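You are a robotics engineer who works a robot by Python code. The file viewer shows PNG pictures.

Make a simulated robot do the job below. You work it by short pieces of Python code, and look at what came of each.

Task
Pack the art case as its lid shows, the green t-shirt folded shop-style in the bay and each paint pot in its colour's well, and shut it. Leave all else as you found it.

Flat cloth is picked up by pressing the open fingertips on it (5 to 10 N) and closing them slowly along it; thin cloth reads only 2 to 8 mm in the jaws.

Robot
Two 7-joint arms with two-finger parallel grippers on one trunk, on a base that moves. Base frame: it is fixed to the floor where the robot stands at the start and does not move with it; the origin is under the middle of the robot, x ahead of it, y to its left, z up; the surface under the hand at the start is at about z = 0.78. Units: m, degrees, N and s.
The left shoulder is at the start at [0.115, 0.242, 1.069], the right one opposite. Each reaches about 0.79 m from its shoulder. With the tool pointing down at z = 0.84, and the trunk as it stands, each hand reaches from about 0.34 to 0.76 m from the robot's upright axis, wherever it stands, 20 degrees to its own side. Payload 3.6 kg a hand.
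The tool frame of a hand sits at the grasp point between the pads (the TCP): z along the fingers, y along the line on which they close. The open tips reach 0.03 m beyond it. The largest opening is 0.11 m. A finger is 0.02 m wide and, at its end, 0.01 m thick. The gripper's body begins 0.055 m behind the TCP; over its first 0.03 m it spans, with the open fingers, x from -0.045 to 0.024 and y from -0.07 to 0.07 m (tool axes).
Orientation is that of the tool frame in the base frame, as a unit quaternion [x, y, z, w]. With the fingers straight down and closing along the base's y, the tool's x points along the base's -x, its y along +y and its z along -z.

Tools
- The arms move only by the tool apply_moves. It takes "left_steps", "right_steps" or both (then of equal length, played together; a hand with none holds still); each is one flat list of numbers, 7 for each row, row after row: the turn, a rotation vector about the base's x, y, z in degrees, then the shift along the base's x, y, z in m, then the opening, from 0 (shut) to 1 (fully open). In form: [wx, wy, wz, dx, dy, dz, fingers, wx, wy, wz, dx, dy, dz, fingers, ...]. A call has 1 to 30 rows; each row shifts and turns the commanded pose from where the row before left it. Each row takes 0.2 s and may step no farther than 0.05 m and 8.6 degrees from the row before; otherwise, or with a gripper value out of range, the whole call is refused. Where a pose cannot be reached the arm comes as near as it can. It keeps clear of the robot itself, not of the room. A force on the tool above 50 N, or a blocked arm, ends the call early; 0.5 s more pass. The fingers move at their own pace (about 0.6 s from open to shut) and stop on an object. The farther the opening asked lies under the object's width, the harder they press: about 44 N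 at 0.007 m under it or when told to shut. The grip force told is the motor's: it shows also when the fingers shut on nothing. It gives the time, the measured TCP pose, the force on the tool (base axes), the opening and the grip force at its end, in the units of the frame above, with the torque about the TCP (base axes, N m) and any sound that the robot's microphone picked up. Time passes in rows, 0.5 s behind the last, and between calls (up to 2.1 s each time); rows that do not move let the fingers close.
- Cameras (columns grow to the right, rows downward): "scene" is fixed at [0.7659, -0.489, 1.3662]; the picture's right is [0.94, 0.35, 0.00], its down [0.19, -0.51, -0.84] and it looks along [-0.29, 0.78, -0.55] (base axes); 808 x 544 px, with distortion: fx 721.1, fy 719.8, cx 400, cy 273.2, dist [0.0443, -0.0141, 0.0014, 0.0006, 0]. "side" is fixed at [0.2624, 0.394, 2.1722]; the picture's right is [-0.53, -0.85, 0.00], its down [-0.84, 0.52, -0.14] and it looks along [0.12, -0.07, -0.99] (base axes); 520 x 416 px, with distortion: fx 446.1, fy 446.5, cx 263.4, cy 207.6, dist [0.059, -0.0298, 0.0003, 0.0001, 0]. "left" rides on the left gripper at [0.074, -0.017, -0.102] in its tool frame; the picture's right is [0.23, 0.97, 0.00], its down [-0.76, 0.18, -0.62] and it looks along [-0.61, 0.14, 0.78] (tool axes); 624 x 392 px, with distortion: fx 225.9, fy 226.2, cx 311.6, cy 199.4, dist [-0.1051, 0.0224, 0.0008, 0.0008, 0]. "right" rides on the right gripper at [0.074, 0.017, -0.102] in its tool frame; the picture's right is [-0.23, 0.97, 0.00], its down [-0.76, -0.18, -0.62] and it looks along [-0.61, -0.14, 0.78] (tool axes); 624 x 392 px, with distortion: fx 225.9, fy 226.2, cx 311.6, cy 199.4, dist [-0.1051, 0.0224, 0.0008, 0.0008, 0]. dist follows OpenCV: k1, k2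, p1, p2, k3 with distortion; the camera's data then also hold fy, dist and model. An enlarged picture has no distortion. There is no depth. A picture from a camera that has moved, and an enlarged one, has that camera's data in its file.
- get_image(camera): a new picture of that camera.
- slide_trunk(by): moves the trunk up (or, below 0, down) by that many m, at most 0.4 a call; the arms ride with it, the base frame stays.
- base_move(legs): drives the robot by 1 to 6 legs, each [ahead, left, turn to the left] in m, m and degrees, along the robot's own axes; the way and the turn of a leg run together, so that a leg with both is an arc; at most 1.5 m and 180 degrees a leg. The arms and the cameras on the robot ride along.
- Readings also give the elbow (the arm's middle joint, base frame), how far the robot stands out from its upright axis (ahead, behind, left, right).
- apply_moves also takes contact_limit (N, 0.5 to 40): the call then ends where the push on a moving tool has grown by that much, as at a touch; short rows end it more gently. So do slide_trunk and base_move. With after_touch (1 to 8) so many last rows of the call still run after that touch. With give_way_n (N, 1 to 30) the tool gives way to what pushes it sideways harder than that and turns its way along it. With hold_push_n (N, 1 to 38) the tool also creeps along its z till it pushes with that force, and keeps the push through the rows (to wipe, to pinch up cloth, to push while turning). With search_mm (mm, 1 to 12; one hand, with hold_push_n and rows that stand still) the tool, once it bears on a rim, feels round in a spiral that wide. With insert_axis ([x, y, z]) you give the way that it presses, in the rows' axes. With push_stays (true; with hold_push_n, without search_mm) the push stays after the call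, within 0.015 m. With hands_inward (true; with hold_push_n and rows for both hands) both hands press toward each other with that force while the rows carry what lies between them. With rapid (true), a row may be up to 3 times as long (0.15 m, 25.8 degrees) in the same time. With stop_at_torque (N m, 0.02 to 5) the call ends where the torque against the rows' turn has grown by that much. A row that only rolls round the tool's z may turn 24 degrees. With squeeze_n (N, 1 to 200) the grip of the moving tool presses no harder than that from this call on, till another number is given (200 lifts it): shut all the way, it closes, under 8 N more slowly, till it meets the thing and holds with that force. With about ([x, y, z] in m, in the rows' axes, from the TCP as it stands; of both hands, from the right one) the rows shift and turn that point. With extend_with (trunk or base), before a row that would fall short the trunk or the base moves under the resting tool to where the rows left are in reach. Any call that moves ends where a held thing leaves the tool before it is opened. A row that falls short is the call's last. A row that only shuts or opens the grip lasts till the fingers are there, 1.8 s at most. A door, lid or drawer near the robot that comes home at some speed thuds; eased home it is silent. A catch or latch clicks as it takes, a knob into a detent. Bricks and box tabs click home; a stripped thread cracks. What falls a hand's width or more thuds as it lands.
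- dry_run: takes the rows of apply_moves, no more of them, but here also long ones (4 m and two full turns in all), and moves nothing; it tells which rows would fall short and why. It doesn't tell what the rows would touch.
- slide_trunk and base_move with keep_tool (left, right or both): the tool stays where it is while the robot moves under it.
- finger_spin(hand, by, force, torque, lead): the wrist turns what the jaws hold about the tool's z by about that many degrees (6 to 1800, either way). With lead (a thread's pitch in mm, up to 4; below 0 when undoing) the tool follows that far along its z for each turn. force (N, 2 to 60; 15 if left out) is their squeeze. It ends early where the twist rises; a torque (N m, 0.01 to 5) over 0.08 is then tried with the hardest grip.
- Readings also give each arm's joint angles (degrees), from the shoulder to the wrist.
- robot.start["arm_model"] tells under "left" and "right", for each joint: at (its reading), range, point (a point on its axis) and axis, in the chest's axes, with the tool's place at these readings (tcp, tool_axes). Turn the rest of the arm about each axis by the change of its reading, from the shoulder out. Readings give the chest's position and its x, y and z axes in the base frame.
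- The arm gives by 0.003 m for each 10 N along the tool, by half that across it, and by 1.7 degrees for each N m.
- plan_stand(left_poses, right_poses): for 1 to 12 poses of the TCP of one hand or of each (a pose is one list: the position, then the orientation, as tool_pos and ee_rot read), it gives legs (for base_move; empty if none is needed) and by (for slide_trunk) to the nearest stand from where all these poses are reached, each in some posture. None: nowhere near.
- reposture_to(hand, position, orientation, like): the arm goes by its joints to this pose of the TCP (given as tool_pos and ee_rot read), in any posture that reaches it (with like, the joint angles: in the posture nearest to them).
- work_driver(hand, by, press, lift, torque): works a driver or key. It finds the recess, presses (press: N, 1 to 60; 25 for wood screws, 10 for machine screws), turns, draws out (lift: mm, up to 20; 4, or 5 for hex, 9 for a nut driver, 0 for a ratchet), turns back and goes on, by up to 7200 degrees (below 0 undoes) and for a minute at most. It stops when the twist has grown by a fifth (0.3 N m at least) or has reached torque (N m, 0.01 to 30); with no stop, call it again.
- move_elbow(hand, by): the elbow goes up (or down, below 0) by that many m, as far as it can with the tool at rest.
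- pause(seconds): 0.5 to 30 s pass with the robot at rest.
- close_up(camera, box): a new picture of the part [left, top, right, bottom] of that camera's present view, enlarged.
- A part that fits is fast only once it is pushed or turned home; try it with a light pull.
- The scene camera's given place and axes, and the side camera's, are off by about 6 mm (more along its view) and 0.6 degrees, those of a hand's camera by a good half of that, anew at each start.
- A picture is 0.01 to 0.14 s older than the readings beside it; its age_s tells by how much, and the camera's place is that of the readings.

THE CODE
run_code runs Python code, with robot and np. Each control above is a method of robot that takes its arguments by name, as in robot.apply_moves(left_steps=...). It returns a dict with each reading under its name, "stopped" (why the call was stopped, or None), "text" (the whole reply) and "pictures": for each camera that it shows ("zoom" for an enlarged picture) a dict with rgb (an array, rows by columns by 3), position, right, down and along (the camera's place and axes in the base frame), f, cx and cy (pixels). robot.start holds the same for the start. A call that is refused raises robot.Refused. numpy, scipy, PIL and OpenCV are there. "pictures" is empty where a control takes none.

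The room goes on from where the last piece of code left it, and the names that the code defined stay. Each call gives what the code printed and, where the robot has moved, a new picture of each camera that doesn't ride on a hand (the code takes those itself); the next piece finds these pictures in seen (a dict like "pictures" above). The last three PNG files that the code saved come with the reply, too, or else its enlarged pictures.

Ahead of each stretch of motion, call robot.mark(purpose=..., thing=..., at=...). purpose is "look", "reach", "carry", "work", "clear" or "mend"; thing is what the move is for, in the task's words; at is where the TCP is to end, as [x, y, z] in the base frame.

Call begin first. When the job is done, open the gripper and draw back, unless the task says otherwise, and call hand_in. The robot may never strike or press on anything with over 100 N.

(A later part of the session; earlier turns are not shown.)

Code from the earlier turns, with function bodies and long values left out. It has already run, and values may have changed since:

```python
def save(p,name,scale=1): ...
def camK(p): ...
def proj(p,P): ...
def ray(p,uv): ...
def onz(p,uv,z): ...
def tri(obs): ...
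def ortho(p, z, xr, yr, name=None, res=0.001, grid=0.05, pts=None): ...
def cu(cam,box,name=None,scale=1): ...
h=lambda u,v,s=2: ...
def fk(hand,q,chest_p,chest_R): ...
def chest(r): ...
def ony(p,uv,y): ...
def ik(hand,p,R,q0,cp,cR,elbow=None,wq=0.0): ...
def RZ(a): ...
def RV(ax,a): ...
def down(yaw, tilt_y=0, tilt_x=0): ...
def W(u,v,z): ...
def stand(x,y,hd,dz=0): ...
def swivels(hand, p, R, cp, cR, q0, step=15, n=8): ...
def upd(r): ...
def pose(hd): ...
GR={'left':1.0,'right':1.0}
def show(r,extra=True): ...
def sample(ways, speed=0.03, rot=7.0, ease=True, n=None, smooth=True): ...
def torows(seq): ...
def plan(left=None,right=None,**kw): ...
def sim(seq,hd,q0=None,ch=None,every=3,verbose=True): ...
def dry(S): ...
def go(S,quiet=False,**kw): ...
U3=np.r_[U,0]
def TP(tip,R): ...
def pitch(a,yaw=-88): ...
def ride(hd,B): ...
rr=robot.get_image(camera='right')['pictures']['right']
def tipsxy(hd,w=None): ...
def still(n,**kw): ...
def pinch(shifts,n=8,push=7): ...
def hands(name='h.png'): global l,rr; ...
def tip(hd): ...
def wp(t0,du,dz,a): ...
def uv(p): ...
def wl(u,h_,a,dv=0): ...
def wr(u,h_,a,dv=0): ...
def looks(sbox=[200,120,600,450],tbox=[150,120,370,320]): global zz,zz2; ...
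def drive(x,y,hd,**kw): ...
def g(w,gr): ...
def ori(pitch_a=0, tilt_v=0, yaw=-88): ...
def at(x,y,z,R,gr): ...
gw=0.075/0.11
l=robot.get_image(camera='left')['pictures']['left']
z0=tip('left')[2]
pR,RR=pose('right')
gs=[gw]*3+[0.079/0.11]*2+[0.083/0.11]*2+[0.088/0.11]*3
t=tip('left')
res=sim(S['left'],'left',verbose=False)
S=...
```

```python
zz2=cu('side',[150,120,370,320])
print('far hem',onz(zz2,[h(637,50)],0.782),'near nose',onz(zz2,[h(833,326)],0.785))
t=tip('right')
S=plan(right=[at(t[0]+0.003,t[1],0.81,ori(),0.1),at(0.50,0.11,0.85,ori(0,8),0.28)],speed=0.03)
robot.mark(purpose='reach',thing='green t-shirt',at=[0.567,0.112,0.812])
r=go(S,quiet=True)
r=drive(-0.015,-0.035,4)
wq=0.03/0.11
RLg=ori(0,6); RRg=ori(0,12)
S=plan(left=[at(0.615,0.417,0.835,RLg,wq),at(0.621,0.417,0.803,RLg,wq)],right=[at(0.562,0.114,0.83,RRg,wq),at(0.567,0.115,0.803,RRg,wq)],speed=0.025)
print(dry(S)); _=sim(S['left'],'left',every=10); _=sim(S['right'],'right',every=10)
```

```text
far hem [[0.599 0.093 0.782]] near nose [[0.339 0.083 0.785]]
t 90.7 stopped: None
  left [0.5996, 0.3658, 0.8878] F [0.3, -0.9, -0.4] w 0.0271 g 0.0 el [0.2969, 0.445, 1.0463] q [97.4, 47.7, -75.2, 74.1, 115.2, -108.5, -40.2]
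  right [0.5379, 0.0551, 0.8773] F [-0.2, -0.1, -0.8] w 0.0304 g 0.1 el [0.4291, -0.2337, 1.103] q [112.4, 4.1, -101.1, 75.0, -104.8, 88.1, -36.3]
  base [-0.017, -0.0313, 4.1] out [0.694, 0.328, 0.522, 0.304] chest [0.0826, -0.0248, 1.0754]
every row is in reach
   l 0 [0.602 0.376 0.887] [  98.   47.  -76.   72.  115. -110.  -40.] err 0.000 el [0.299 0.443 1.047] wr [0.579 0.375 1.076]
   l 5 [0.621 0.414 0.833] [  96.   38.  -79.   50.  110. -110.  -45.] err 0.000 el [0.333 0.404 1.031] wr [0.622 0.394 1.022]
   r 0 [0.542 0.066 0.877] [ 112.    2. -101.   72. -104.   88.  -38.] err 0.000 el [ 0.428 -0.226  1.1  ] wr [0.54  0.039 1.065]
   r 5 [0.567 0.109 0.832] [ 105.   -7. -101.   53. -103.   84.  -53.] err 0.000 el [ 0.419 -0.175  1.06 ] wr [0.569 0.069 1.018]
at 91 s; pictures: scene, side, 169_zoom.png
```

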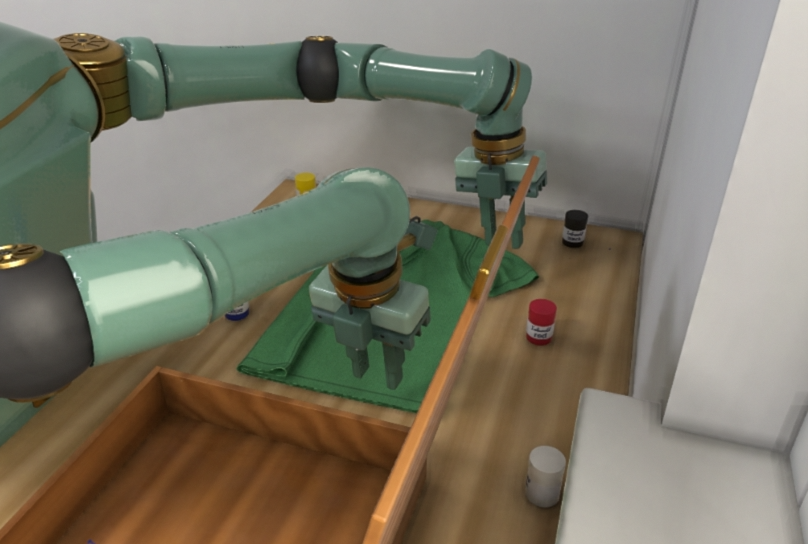

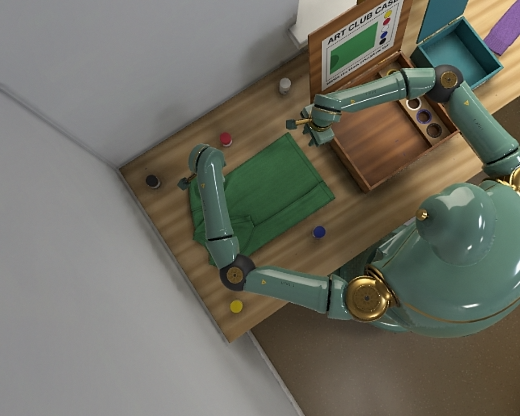

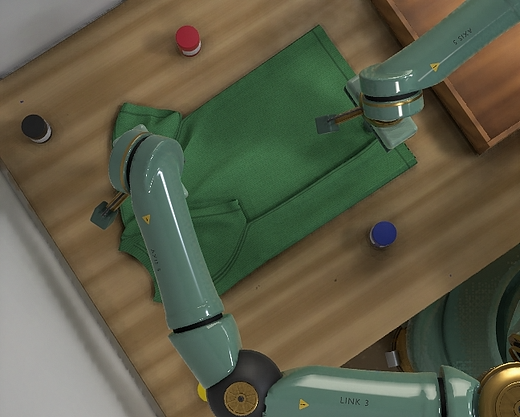

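```python
S=plan(left=[at(0.617,0.413,0.835,RLg,wq),at(0.621,0.417,0.805,RLg,wq)],right=[at(0.568,0.11,0.83,RRg,wq),at(0.574,0.114,0.80,RRg,wq)],speed=0.02)
robot.mark(purpose='reach',thing='green t-shirt',at=[0.621,0.414,0.812])
r=go(S)
hands()
ortho(l,0.784,(0.54,0.70),(0.32,0.50),'o1.png',res=0.0003,grid=0.02,pts=tipsxy('left'))
ortho(rr,0.782,(0.50,0.66),(0.04,0.22),'o2.png',res=0.0003,grid=0.02,pts=tipsxy('right'))
print(tip('left'),tip('right'))
```

```text
t 92.9 stopped: None
  left [0.6219, 0.4144, 0.8355] F [0.1, -1.0, 0.5] w 0.03 g 0.1 el [0.3292, 0.4024, 1.0325] q [95.7, 37.3, -77.9, 49.4, 110.1, -110.3, -45.2]
  right [0.574, 0.1096, 0.8286] F [0.3, -0.1, -0.3] w 0.0304 g 0.0 el [0.4167, -0.1722, 1.052] q [104.0, -8.4, -101.1, 49.9, -101.9, 83.6, -55.4]
  base [-0.017, -0.0314, 4.1] out [0.726, 0.328, 0.488, 0.302] chest [0.0821, -0.0249, 1.0755]
  | left joints allow a turn about the tool's z of: [130.0, -220.0]
  | right joints allow a turn about the tool's z of: [230.0, -110.0]
[0.622 0.417 0.806] [0.574 0.116 0.799]
at 93 s; pictures: scene, side, h.png, o1.png, o2.png
```

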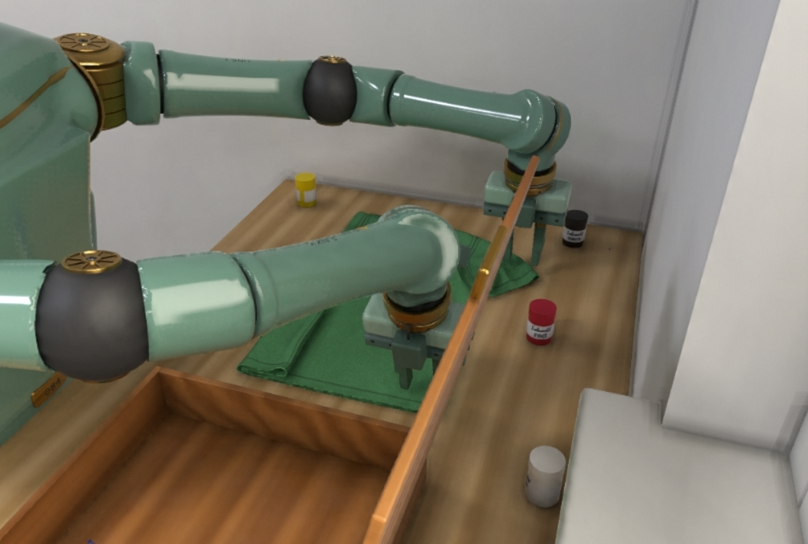

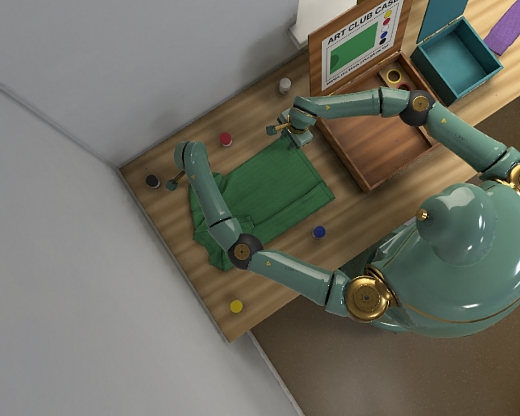

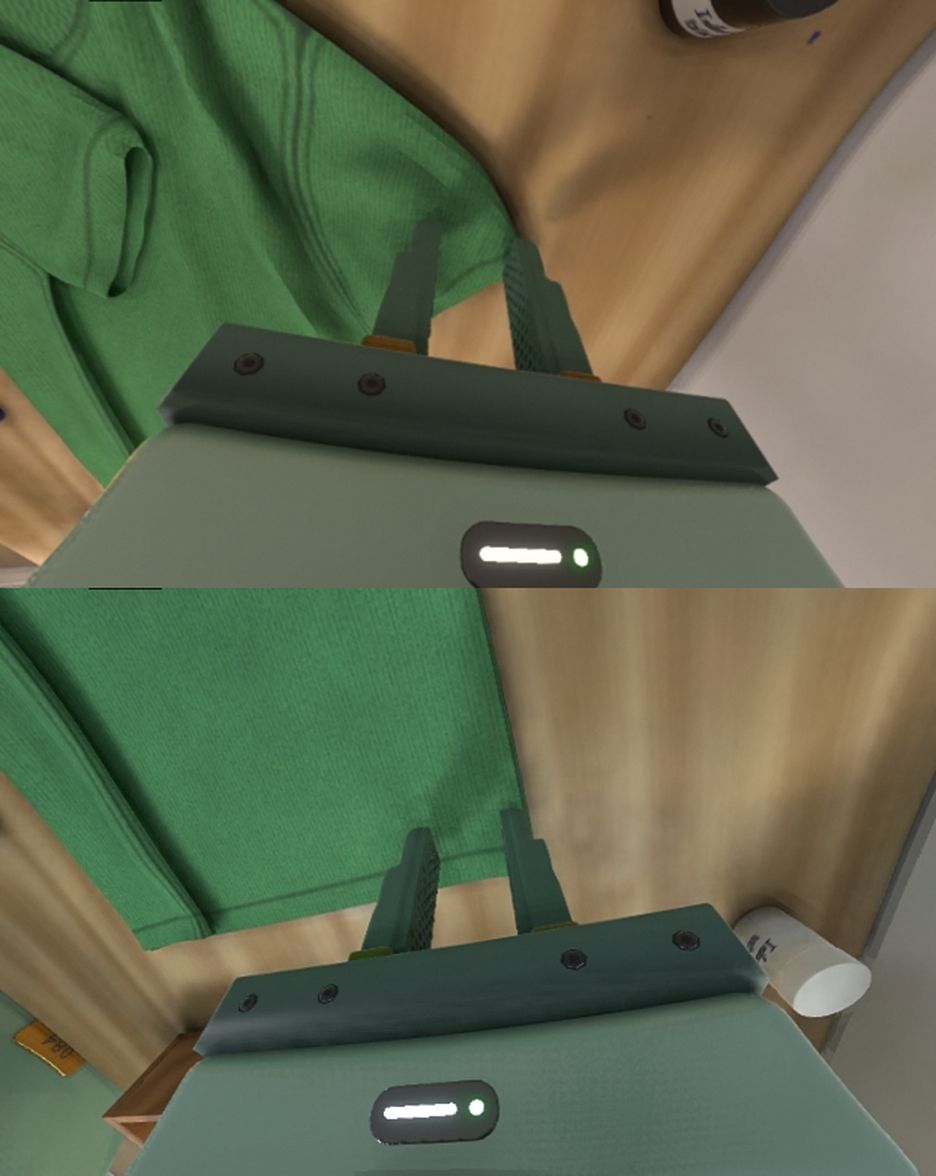

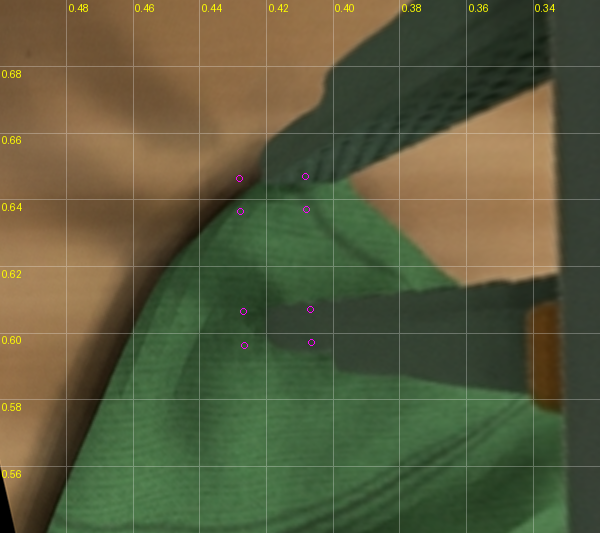

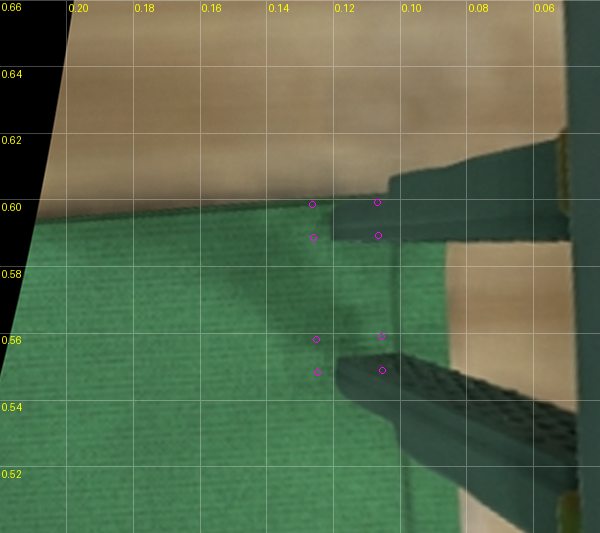

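```python
S=plan(left=[at(0.621,0.417,0.785,RLg,wq)],right=[at(0.5745,0.113,0.786,RRg,wq)],n=3,ease=False)
r=go(S,quiet=True,contact_limit=8); print(r['stopped'])
def pinch(shifts,n=6,push=7,pre=3):
    kw={}
    for hd,sh in shifts.items():
        rows=[0,0,0,0,0,0,GR[hd]]*pre
        for i in range(n+1):
            rows+= [0,0,0]+[float(x) for x in (np.array(sh)/n if i<n else np.zeros(3))]+[float(GR[hd]*(1-i/n))]
        rows+=[0,0,0,0,0,0,0]*2
        kw[hd+'_steps']=rows
    r=upd(robot.apply_moves(hold_push_n=push,**kw))
    for hd in shifts: GR[hd]=0.0
    show(r); return r
r=pinch({'left':-U3*0.013,'right':-U3*0.013})
print(tip('left'),tip('right'))
looks(sbox=[290,180,600,440])
```

```text
None
t 101.8 stopped: None
  left [0.606, 0.4112, 0.8145] F [1.7, 0.0, 8.5] w 0.002 g 4.8 el [0.3175, 0.4164, 1.0182] q [92.4, 40.7, -77.7, 56.3, 108.2, -107.4, -43.1]
  right [0.5628, 0.1072, 0.8138] F [1.1, 0.5, 6.4] w 0.0026 g 10.4 el [0.4199, -0.1786, 1.05] q [102.7, -6.5, -101.4, 54.5, -103.0, 81.1, -51.7]
  base [-0.017, -0.0314, 4.1] out [0.709, 0.328, 0.49, 0.301] chest [0.0804, -0.0253, 1.0747]
  | left joints allow a turn about the tool's z of: [130.0, -220.0]
  | right joints allow a turn about the tool's z of: [230.0, -120.0]
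[0.606 0.414 0.785] [0.563 0.114 0.784]
at 102 s; pictures: scene, side, h.png, z1.png, z2.png
```

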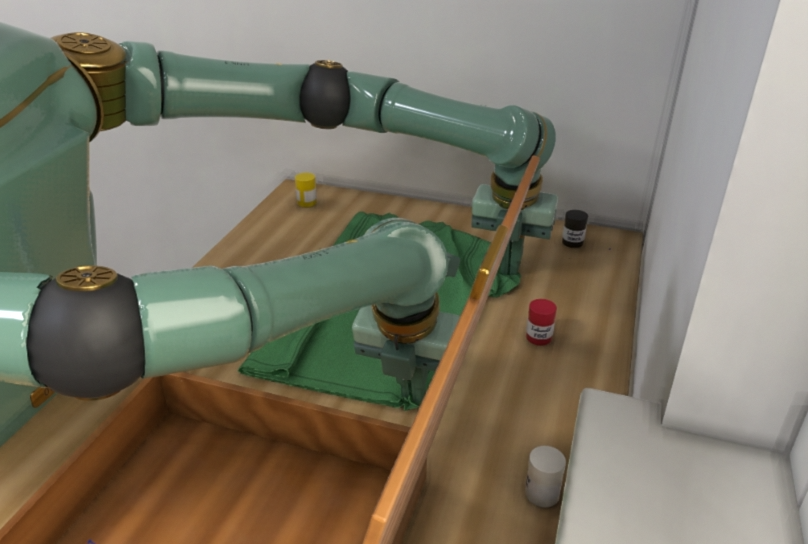

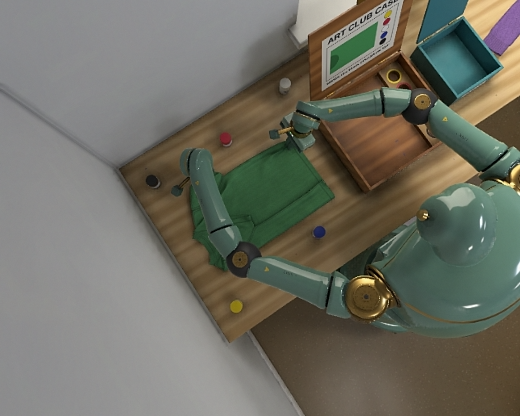

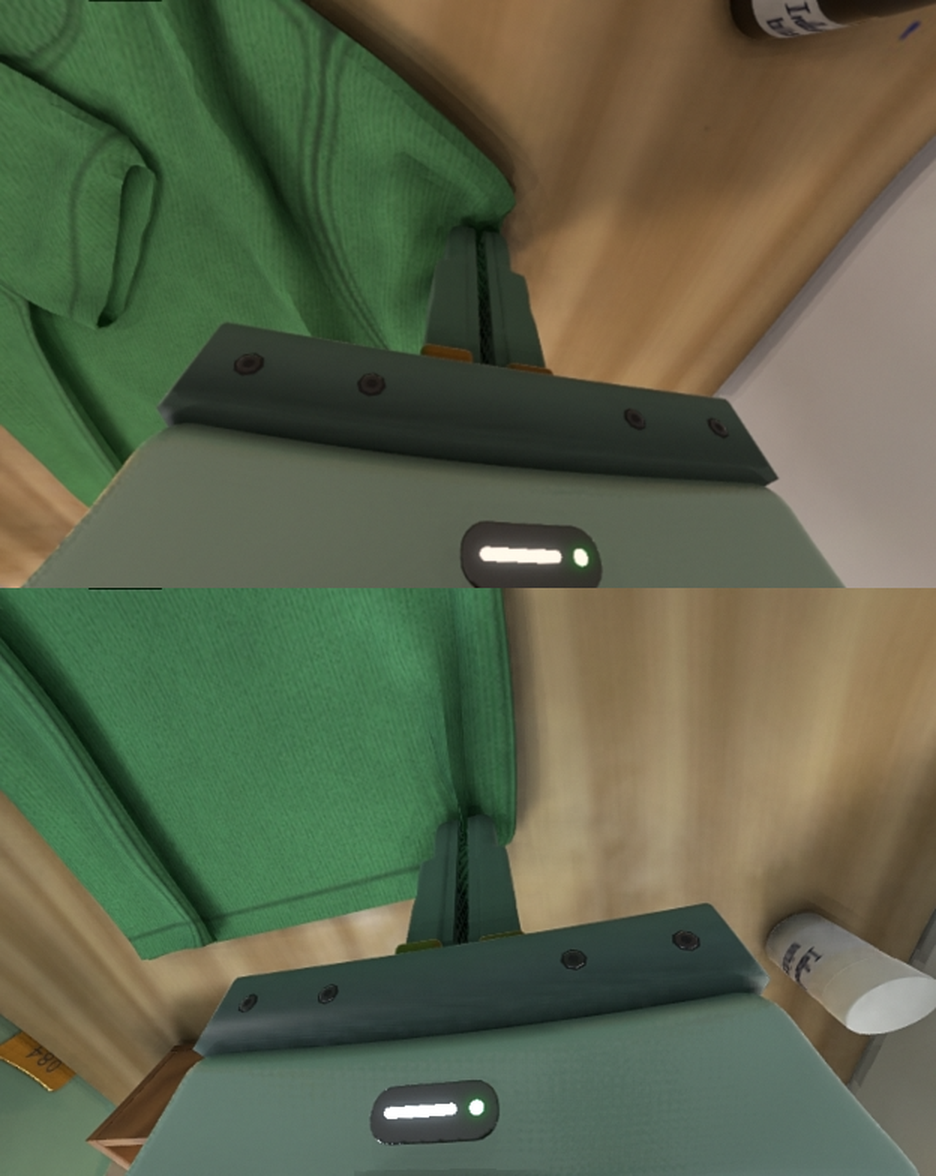

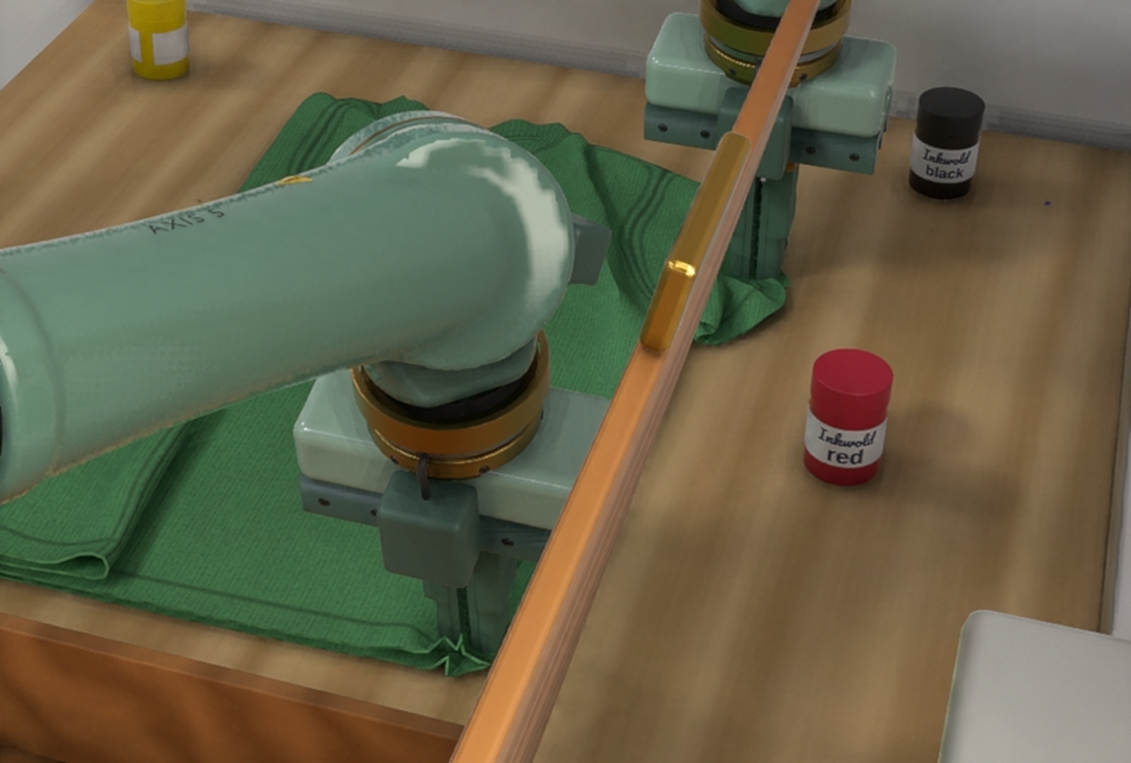

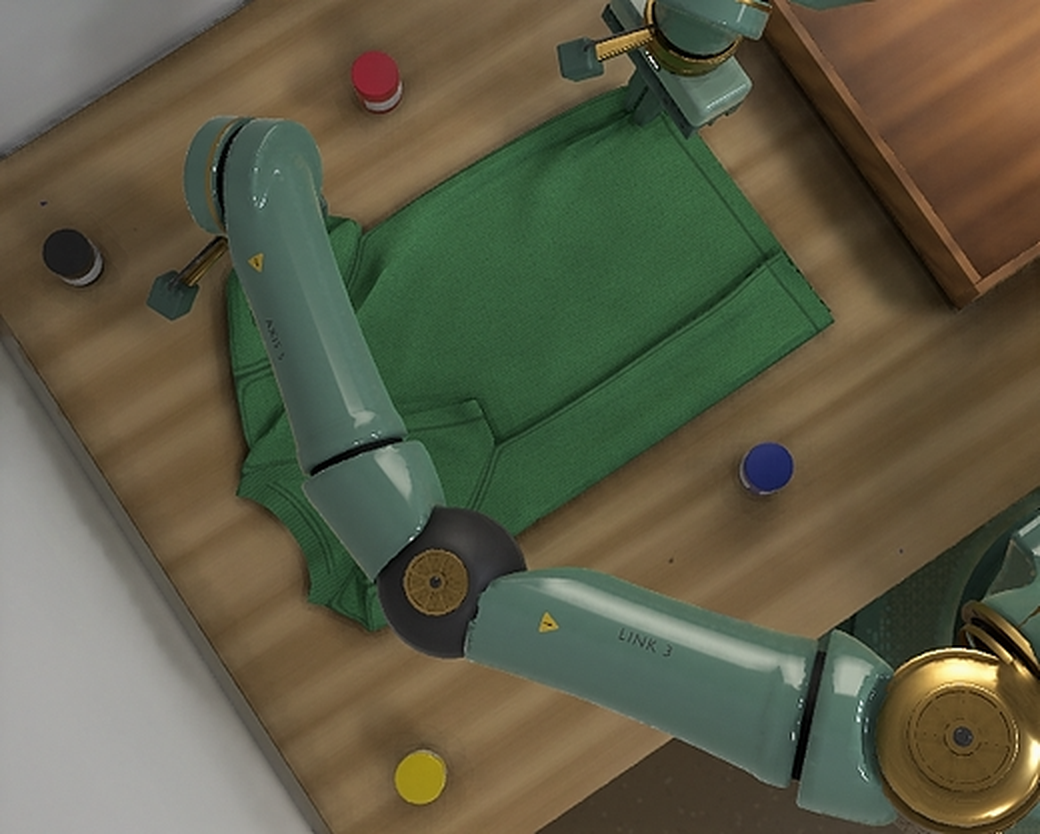

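```python
S=plan(left=[at(0.607,0.417,0.82,ori(2,5),0),at(0.575,0.424,0.865,ori(8,3),0),at(0.51,0.429,0.885,ori(14,0),0),at(0.445,0.43,0.855,ori(17,0),0),at(0.40,0.428,0.806,ori(18,0),0)],
       right=[at(0.559,0.113,0.804,ori(2,10),0),at(0.546,0.112,0.815,ori(8,7),0),at(0.526,0.111,0.82,ori(15,3),0),at(0.509,0.111,0.812,ori(20,0),0),at(0.497,0.111,0.80,ori(22,0),0)],speed=0.017)
print(dry(S),len(S['left'])); res=sim(S['left'],'left',verbose=False); print(max(x[2][3][1] for x in res),res[-1][2][3])
```

```text
every row is in reach 21
0.5303469173304006 [0.068 0.53  1.071]
at 102 s; pictures: scene, side
```

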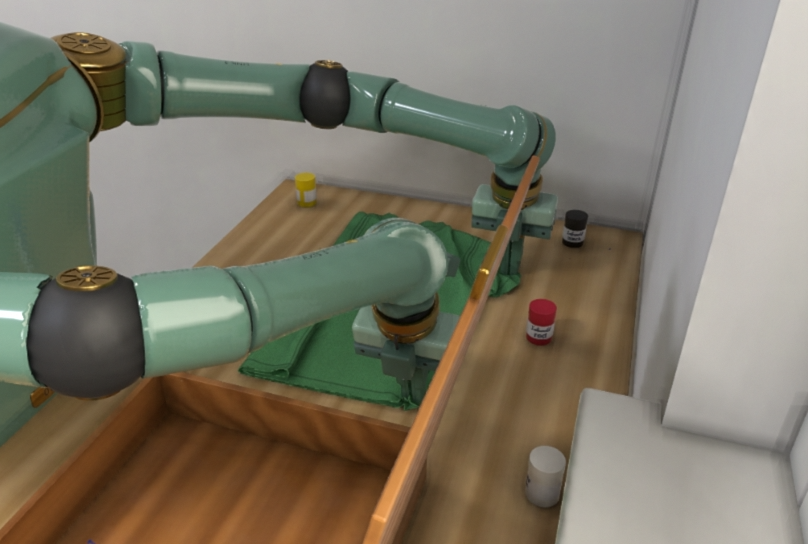

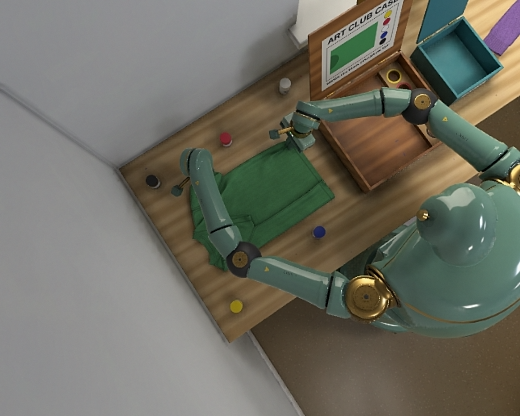

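```python
S=plan(left=[at(0.607,0.417,0.82,ori(2,5),0),at(0.575,0.424,0.865,ori(3,3),0),at(0.51,0.429,0.885,ori(0,0),0),at(0.445,0.43,0.855,ori(-6,0),0),at(0.40,0.428,0.806,ori(-13,0),0)],
       right=[at(0.559,0.113,0.804,ori(2,10),0),at(0.546,0.112,0.815,ori(6,7),0),at(0.526,0.111,0.82,ori(12,3),0),at(0.509,0.111,0.812,ori(16,0),0),at(0.497,0.111,0.80,ori(18,0),0)],speed=0.017)
print(dry(S),len(S['left'])); res=sim(S['left'],'left',verbose=False); m=max(x[2][3][1] for x in res); print(m,res[-1][2][3])
assert m<0.514
robot.mark(purpose='work',thing='green t-shirt',at=[float(x) for x in S['left'][-1][0]])
r=go(S)
looks(sbox=[210,170,520,420])
ortho(zz2,0.787,(0.26,0.62),(0.04,0.58),'z2.png',res=0.0005,grid=0.05)
```

```text
every row is in reach 21
0.5154422817797852 [0.174 0.515 1.049]
Traceback (most recent call last):
  File "code48", line 5, in <module>
    assert m<0.514
           ^^^^^^^
AssertionError
at 102 s; pictures: scene, side
```

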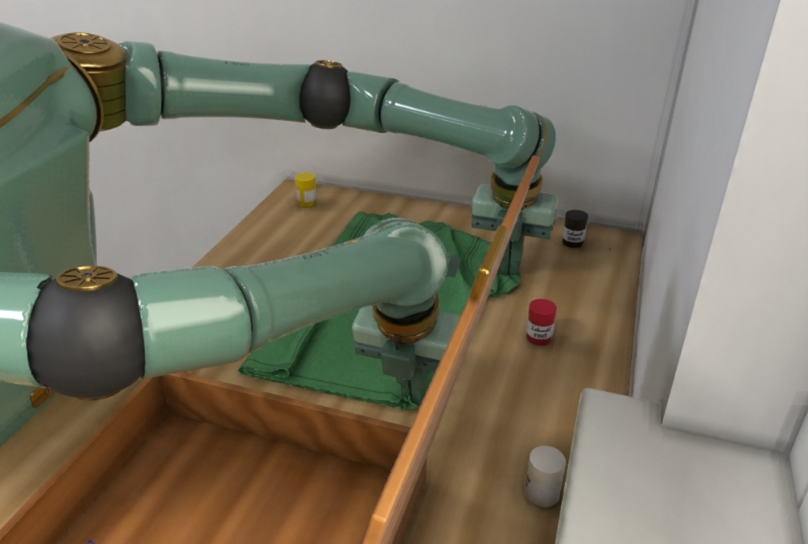

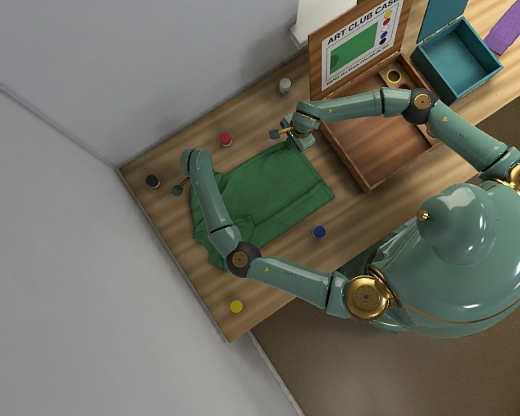

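```python
S=plan(left=[at(0.607,0.417,0.82,ori(2,6),0),at(0.575,0.424,0.865,ori(2,6),0),at(0.51,0.429,0.885,ori(-2,6),0),at(0.445,0.43,0.855,ori(-9,6),0),at(0.40,0.428,0.806,ori(-16,6),0)],
       right=[at(0.559,0.113,0.804,ori(2,10),0),at(0.546,0.112,0.815,ori(6,7),0),at(0.526,0.111,0.82,ori(12,3),0),at(0.509,0.111,0.812,ori(16,0),0),at(0.497,0.111,0.80,ori(18,0),0)],speed=0.017)
print(dry(S),len(S['left'])); res=sim(S['left'],'left',verbose=False); m=max(x[2][3][1] for x in res); print(m,res[-1][2][3])
assert m<0.514
robot.mark(purpose='work',thing='green t-shirt',at=[float(x) for x in S['left'][-1][0]])
r=go(S)
looks(sbox=[210,170,520,420])
_=ortho(zz2,0.787,(0.26,0.62),(0.04,0.58),'z2.png',res=0.0005,grid=0.05)
```

```text
every row is in reach 21
0.5093600725860387 [0.192 0.509 1.051]
t 106.1 stopped: None
  left [0.4071, 0.4271, 0.8284] F [0.9, -1.5, 1.2] w 0.0011 g 43.7 el [0.1919, 0.5087, 1.0478] q [94.3, 70.2, -86.8, 100.4, 131.7, -125.4, -16.7]
  right [0.4863, 0.1102, 0.8248] F [-0.4, 1.2, -0.3] w 0.0024 g 11.1 el [0.4131, -0.1652, 1.1043] q [113.6, -9.6, -111.1, 82.4, -121.2, 83.7, -17.1]
  base [-0.017, -0.0314, 4.1] out [0.564, 0.328, 0.59, 0.303] chest [0.0807, -0.0252, 1.0753]
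  | left joints allow a turn about the tool's z of: [180.0, -200.0]
  | right joints allow a turn about the tool's z of: [210.0, -160.0]
at 106 s; pictures: scene, side, h.png, z1.png, z2.png
```

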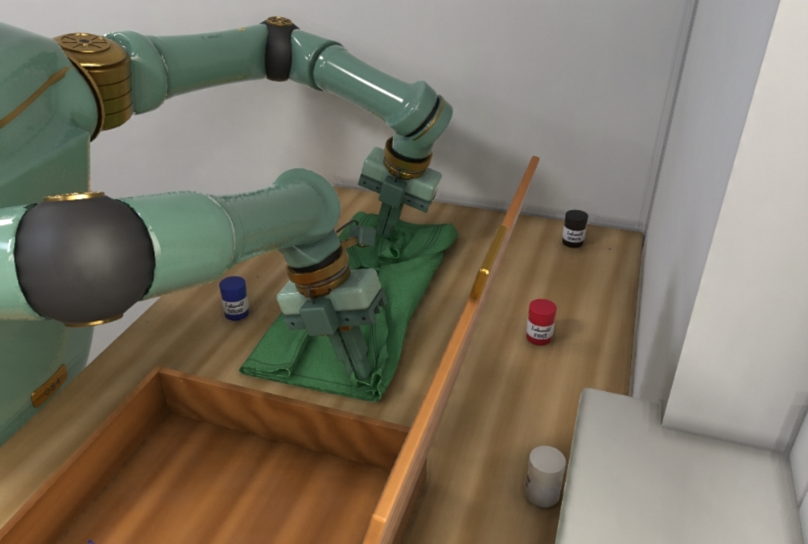

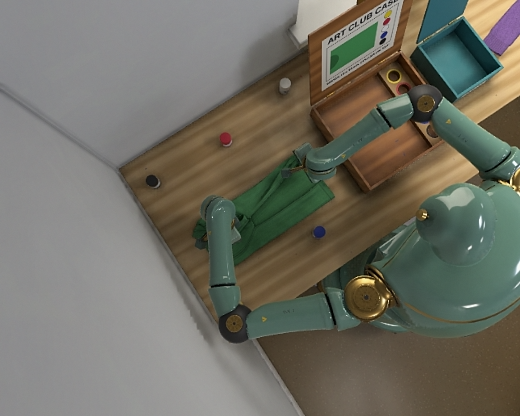

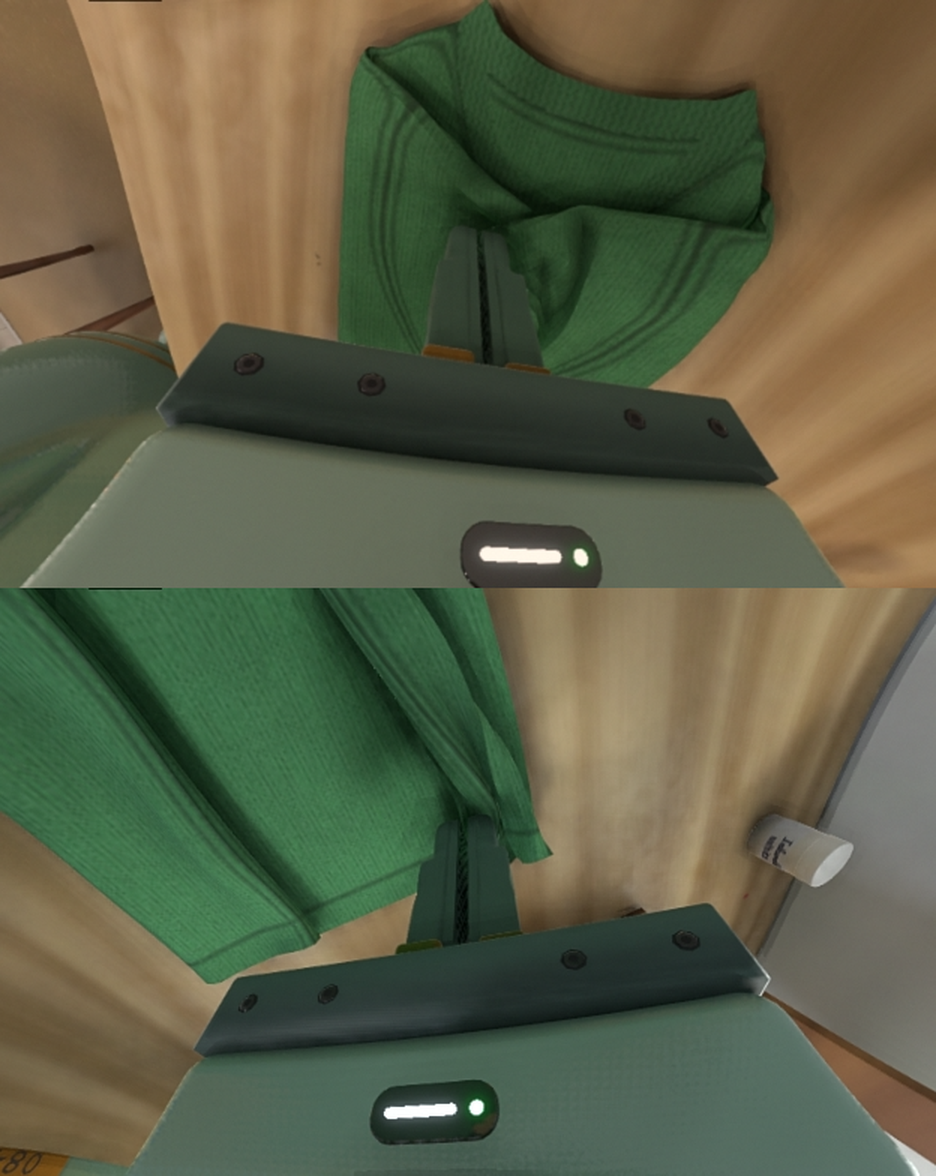

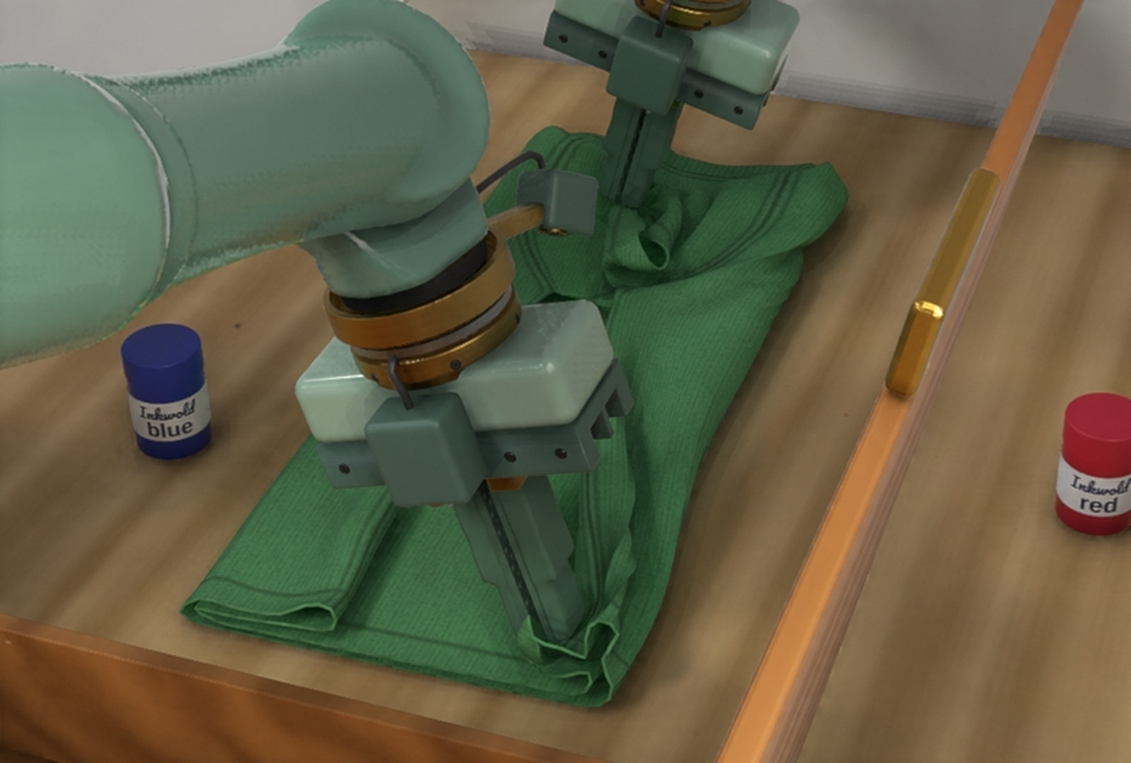

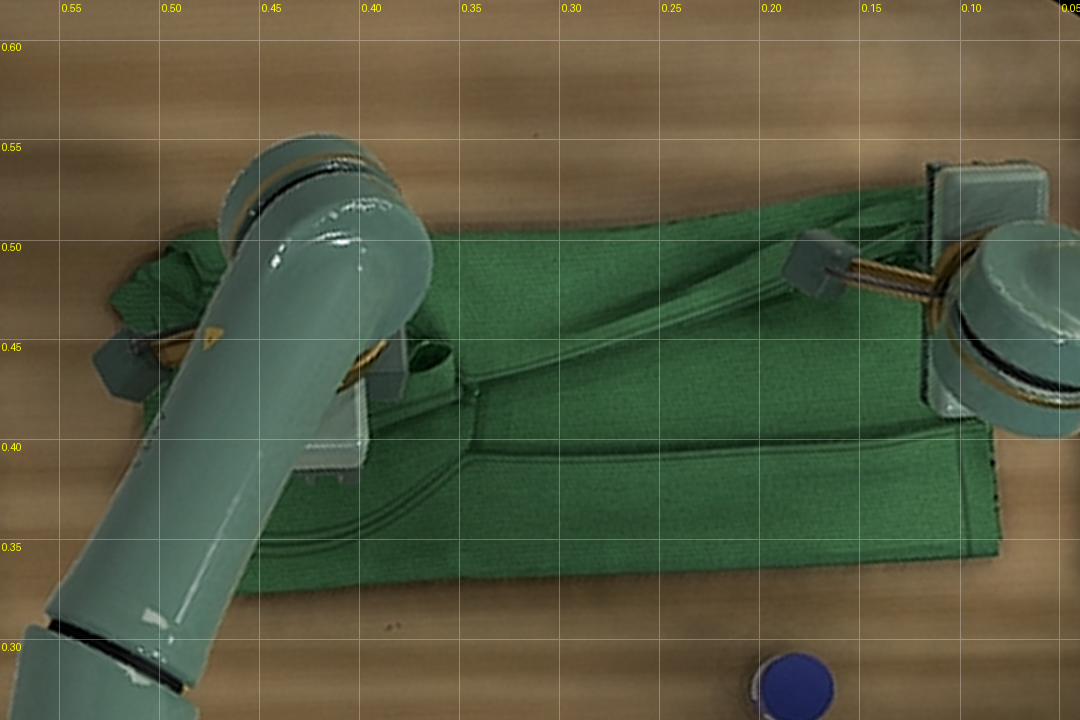

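```python
Lw=[at(0.399,0.428,0.806,ori(-16,6),0),at(0.402,0.428,0.81,ori(-16,6),0.25),at(0.415,0.426,0.838,ori(-10,6),0.25),at(0.458,0.42,0.83,ori(-6,6),0),at(0.458,0.418,0.802,ori(-8,6),0),at(0.40,0.42,0.801,ori(-18,6),0),at(0.348,0.42,0.80,ori(-28,6),0),at(0.345,0.41,0.85,ori(-28,8),0.1)]
Rw=[at(0.488,0.111,0.80,ori(16,0),0),at(0.488,0.111,0.806,ori(12,0),0.25),at(0.50,0.111,0.832,ori(8,0),0.25),at(0.54,0.111,0.822,ori(8,0),0),at(0.537,0.111,0.794,ori(8,0),0),at(0.485,0.11,0.793,ori(3,0),0),at(0.436,0.11,0.793,ori(0,0),0),at(0.42,0.11,0.85,ori(0,0),0.1)]
S=plan(left=Lw,right=Rw,speed=0.017)
S['left']=[(p,R,(0.25 if 0.04<gg else 0)) if i else (p,R,gg) for i,(p,R,gg) in enumerate(S['left'])]
S['right']=[(p,R,(0.25 if 0.04<gg else 0)) if i else (p,R,gg) for i,(p,R,gg) in enumerate(S['right'])]
for a_,b_ in zip(S['left'],S['right']): print(a_[0]+0.03*a_[1][:,2],a_[2],b_[0]+0.03*b_[1][:,2],b_[2])
print(dry(S),len(S['left'])); res=sim(S['left'],'left',verbose=False); m=max(x[2][3][1] for x in res); print(m,res[-1][2][3],res[-1][0])
```

```text
[0.399 0.43  0.8  ] 0.0 [0.495 0.11  0.796] 0.0
[0.399 0.428 0.805] 0 [0.489 0.111 0.799] 0
[0.4   0.428 0.808] 0.25 [0.488 0.111 0.803] 0.25
[0.405 0.428 0.818] 0.25 [0.49  0.111 0.814] 0.25
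[0.413 0.426 0.837] 0.25 [0.498 0.111 0.831] 0.25
[0.427 0.424 0.837] 0.25 [0.512 0.111 0.831] 0.25
[0.449 0.422 0.834] 0.25 [0.533 0.111 0.827] 0.25
[0.458 0.42  0.828] 0 [0.54  0.111 0.82 ] 0
[0.458 0.418 0.807] 0 [0.538 0.111 0.799] 0
[0.455 0.418 0.802] 0 [0.533 0.111 0.794] 0
[0.437 0.419 0.801] 0 [0.517 0.111 0.793] 0
[0.414 0.42  0.801] 0 [0.497 0.11  0.793] 0
[0.393 0.42  0.801] 0 [0.479 0.11  0.793] 0
[0.37 0.42 0.8 ] 0 [0.459 0.11  0.793] 0
[0.352 0.42  0.8  ] 0 [0.441 0.11  0.793] 0
[0.347 0.42  0.801] 0 [0.432 0.11  0.795] 0
[0.346 0.418 0.811] 0.25 [0.426 0.11  0.806] 0.25
[0.345 0.415 0.828] 0.25 [0.422 0.11  0.825] 0.25
[0.345 0.412 0.842] 0.25 [0.42  0.11  0.841] 0.25
[0.345 0.41  0.85 ] 0.25 [0.42 0.11 0.85] 0.25
every row is in reach 20
0.5122891185662944 [0.19  0.511 1.073] [ 108.857   70.851  -99.341  106.586  156.749 -144.937    4.496]
at 106 s; pictures: scene, side
```

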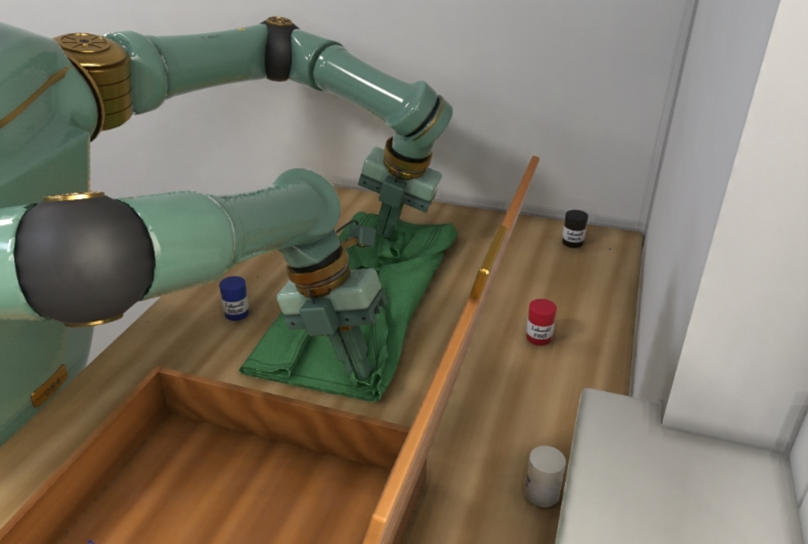

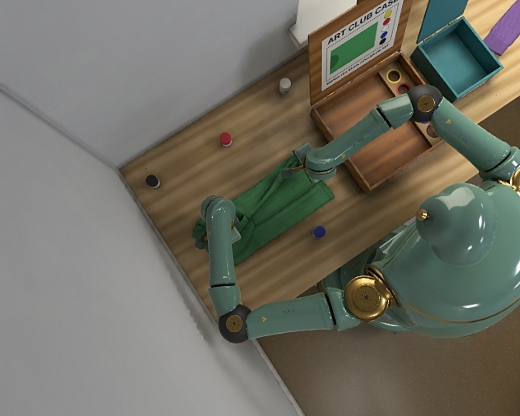

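```python
for hd in S:
    s=S[hd]; s=s[:3]+[s[2]]+s[3:]
    gs=[0,0,0.25,0.25,0.25,0.25,0.25]+[0]*11+[0.25]*3
    S[hd]=[(p,R,gs[i]) for i,(p,R,_) in enumerate(s)]
robot.mark(purpose='work',thing='green t-shirt',at=[float(x) for x in S['left'][-4][0]])
r=go(S)
looks(sbox=[210,170,520,420])
_=ortho(zz2,0.787,(0.26,0.62),(0.04,0.58),'z2.png',res=0.0005,grid=0.05)
```

```text
t 110.7 stopped: None
  left [0.3594, 0.4061, 0.8757] F [-0.8, -0.7, 0.0] w 0.028 g 0.1 el [0.1883, 0.5104, 1.0764] q [109.5, 70.5, -100.3, 106.5, 156.8, -144.7, 4.5]
  right [0.4215, 0.1101, 0.8784] F [0.8, -0.7, -0.6] w 0.028 g 0.1 el [0.4091, -0.1759, 1.1265] q [116.8, -7.3, -102.2, 85.6, -105.0, 92.4, -25.1]
  base [-0.0171, -0.0314, 4.1] out [0.548, 0.328, 0.594, 0.301] chest [0.0805, -0.0243, 1.0766]
  | left joints allow a turn about the tool's z of: [180.0, -190.0]
  | right joints allow a turn about the tool's z of: [220.0, -140.0]
at 111 s; pictures: scene, side, h.png, z1.png, z2.png
```

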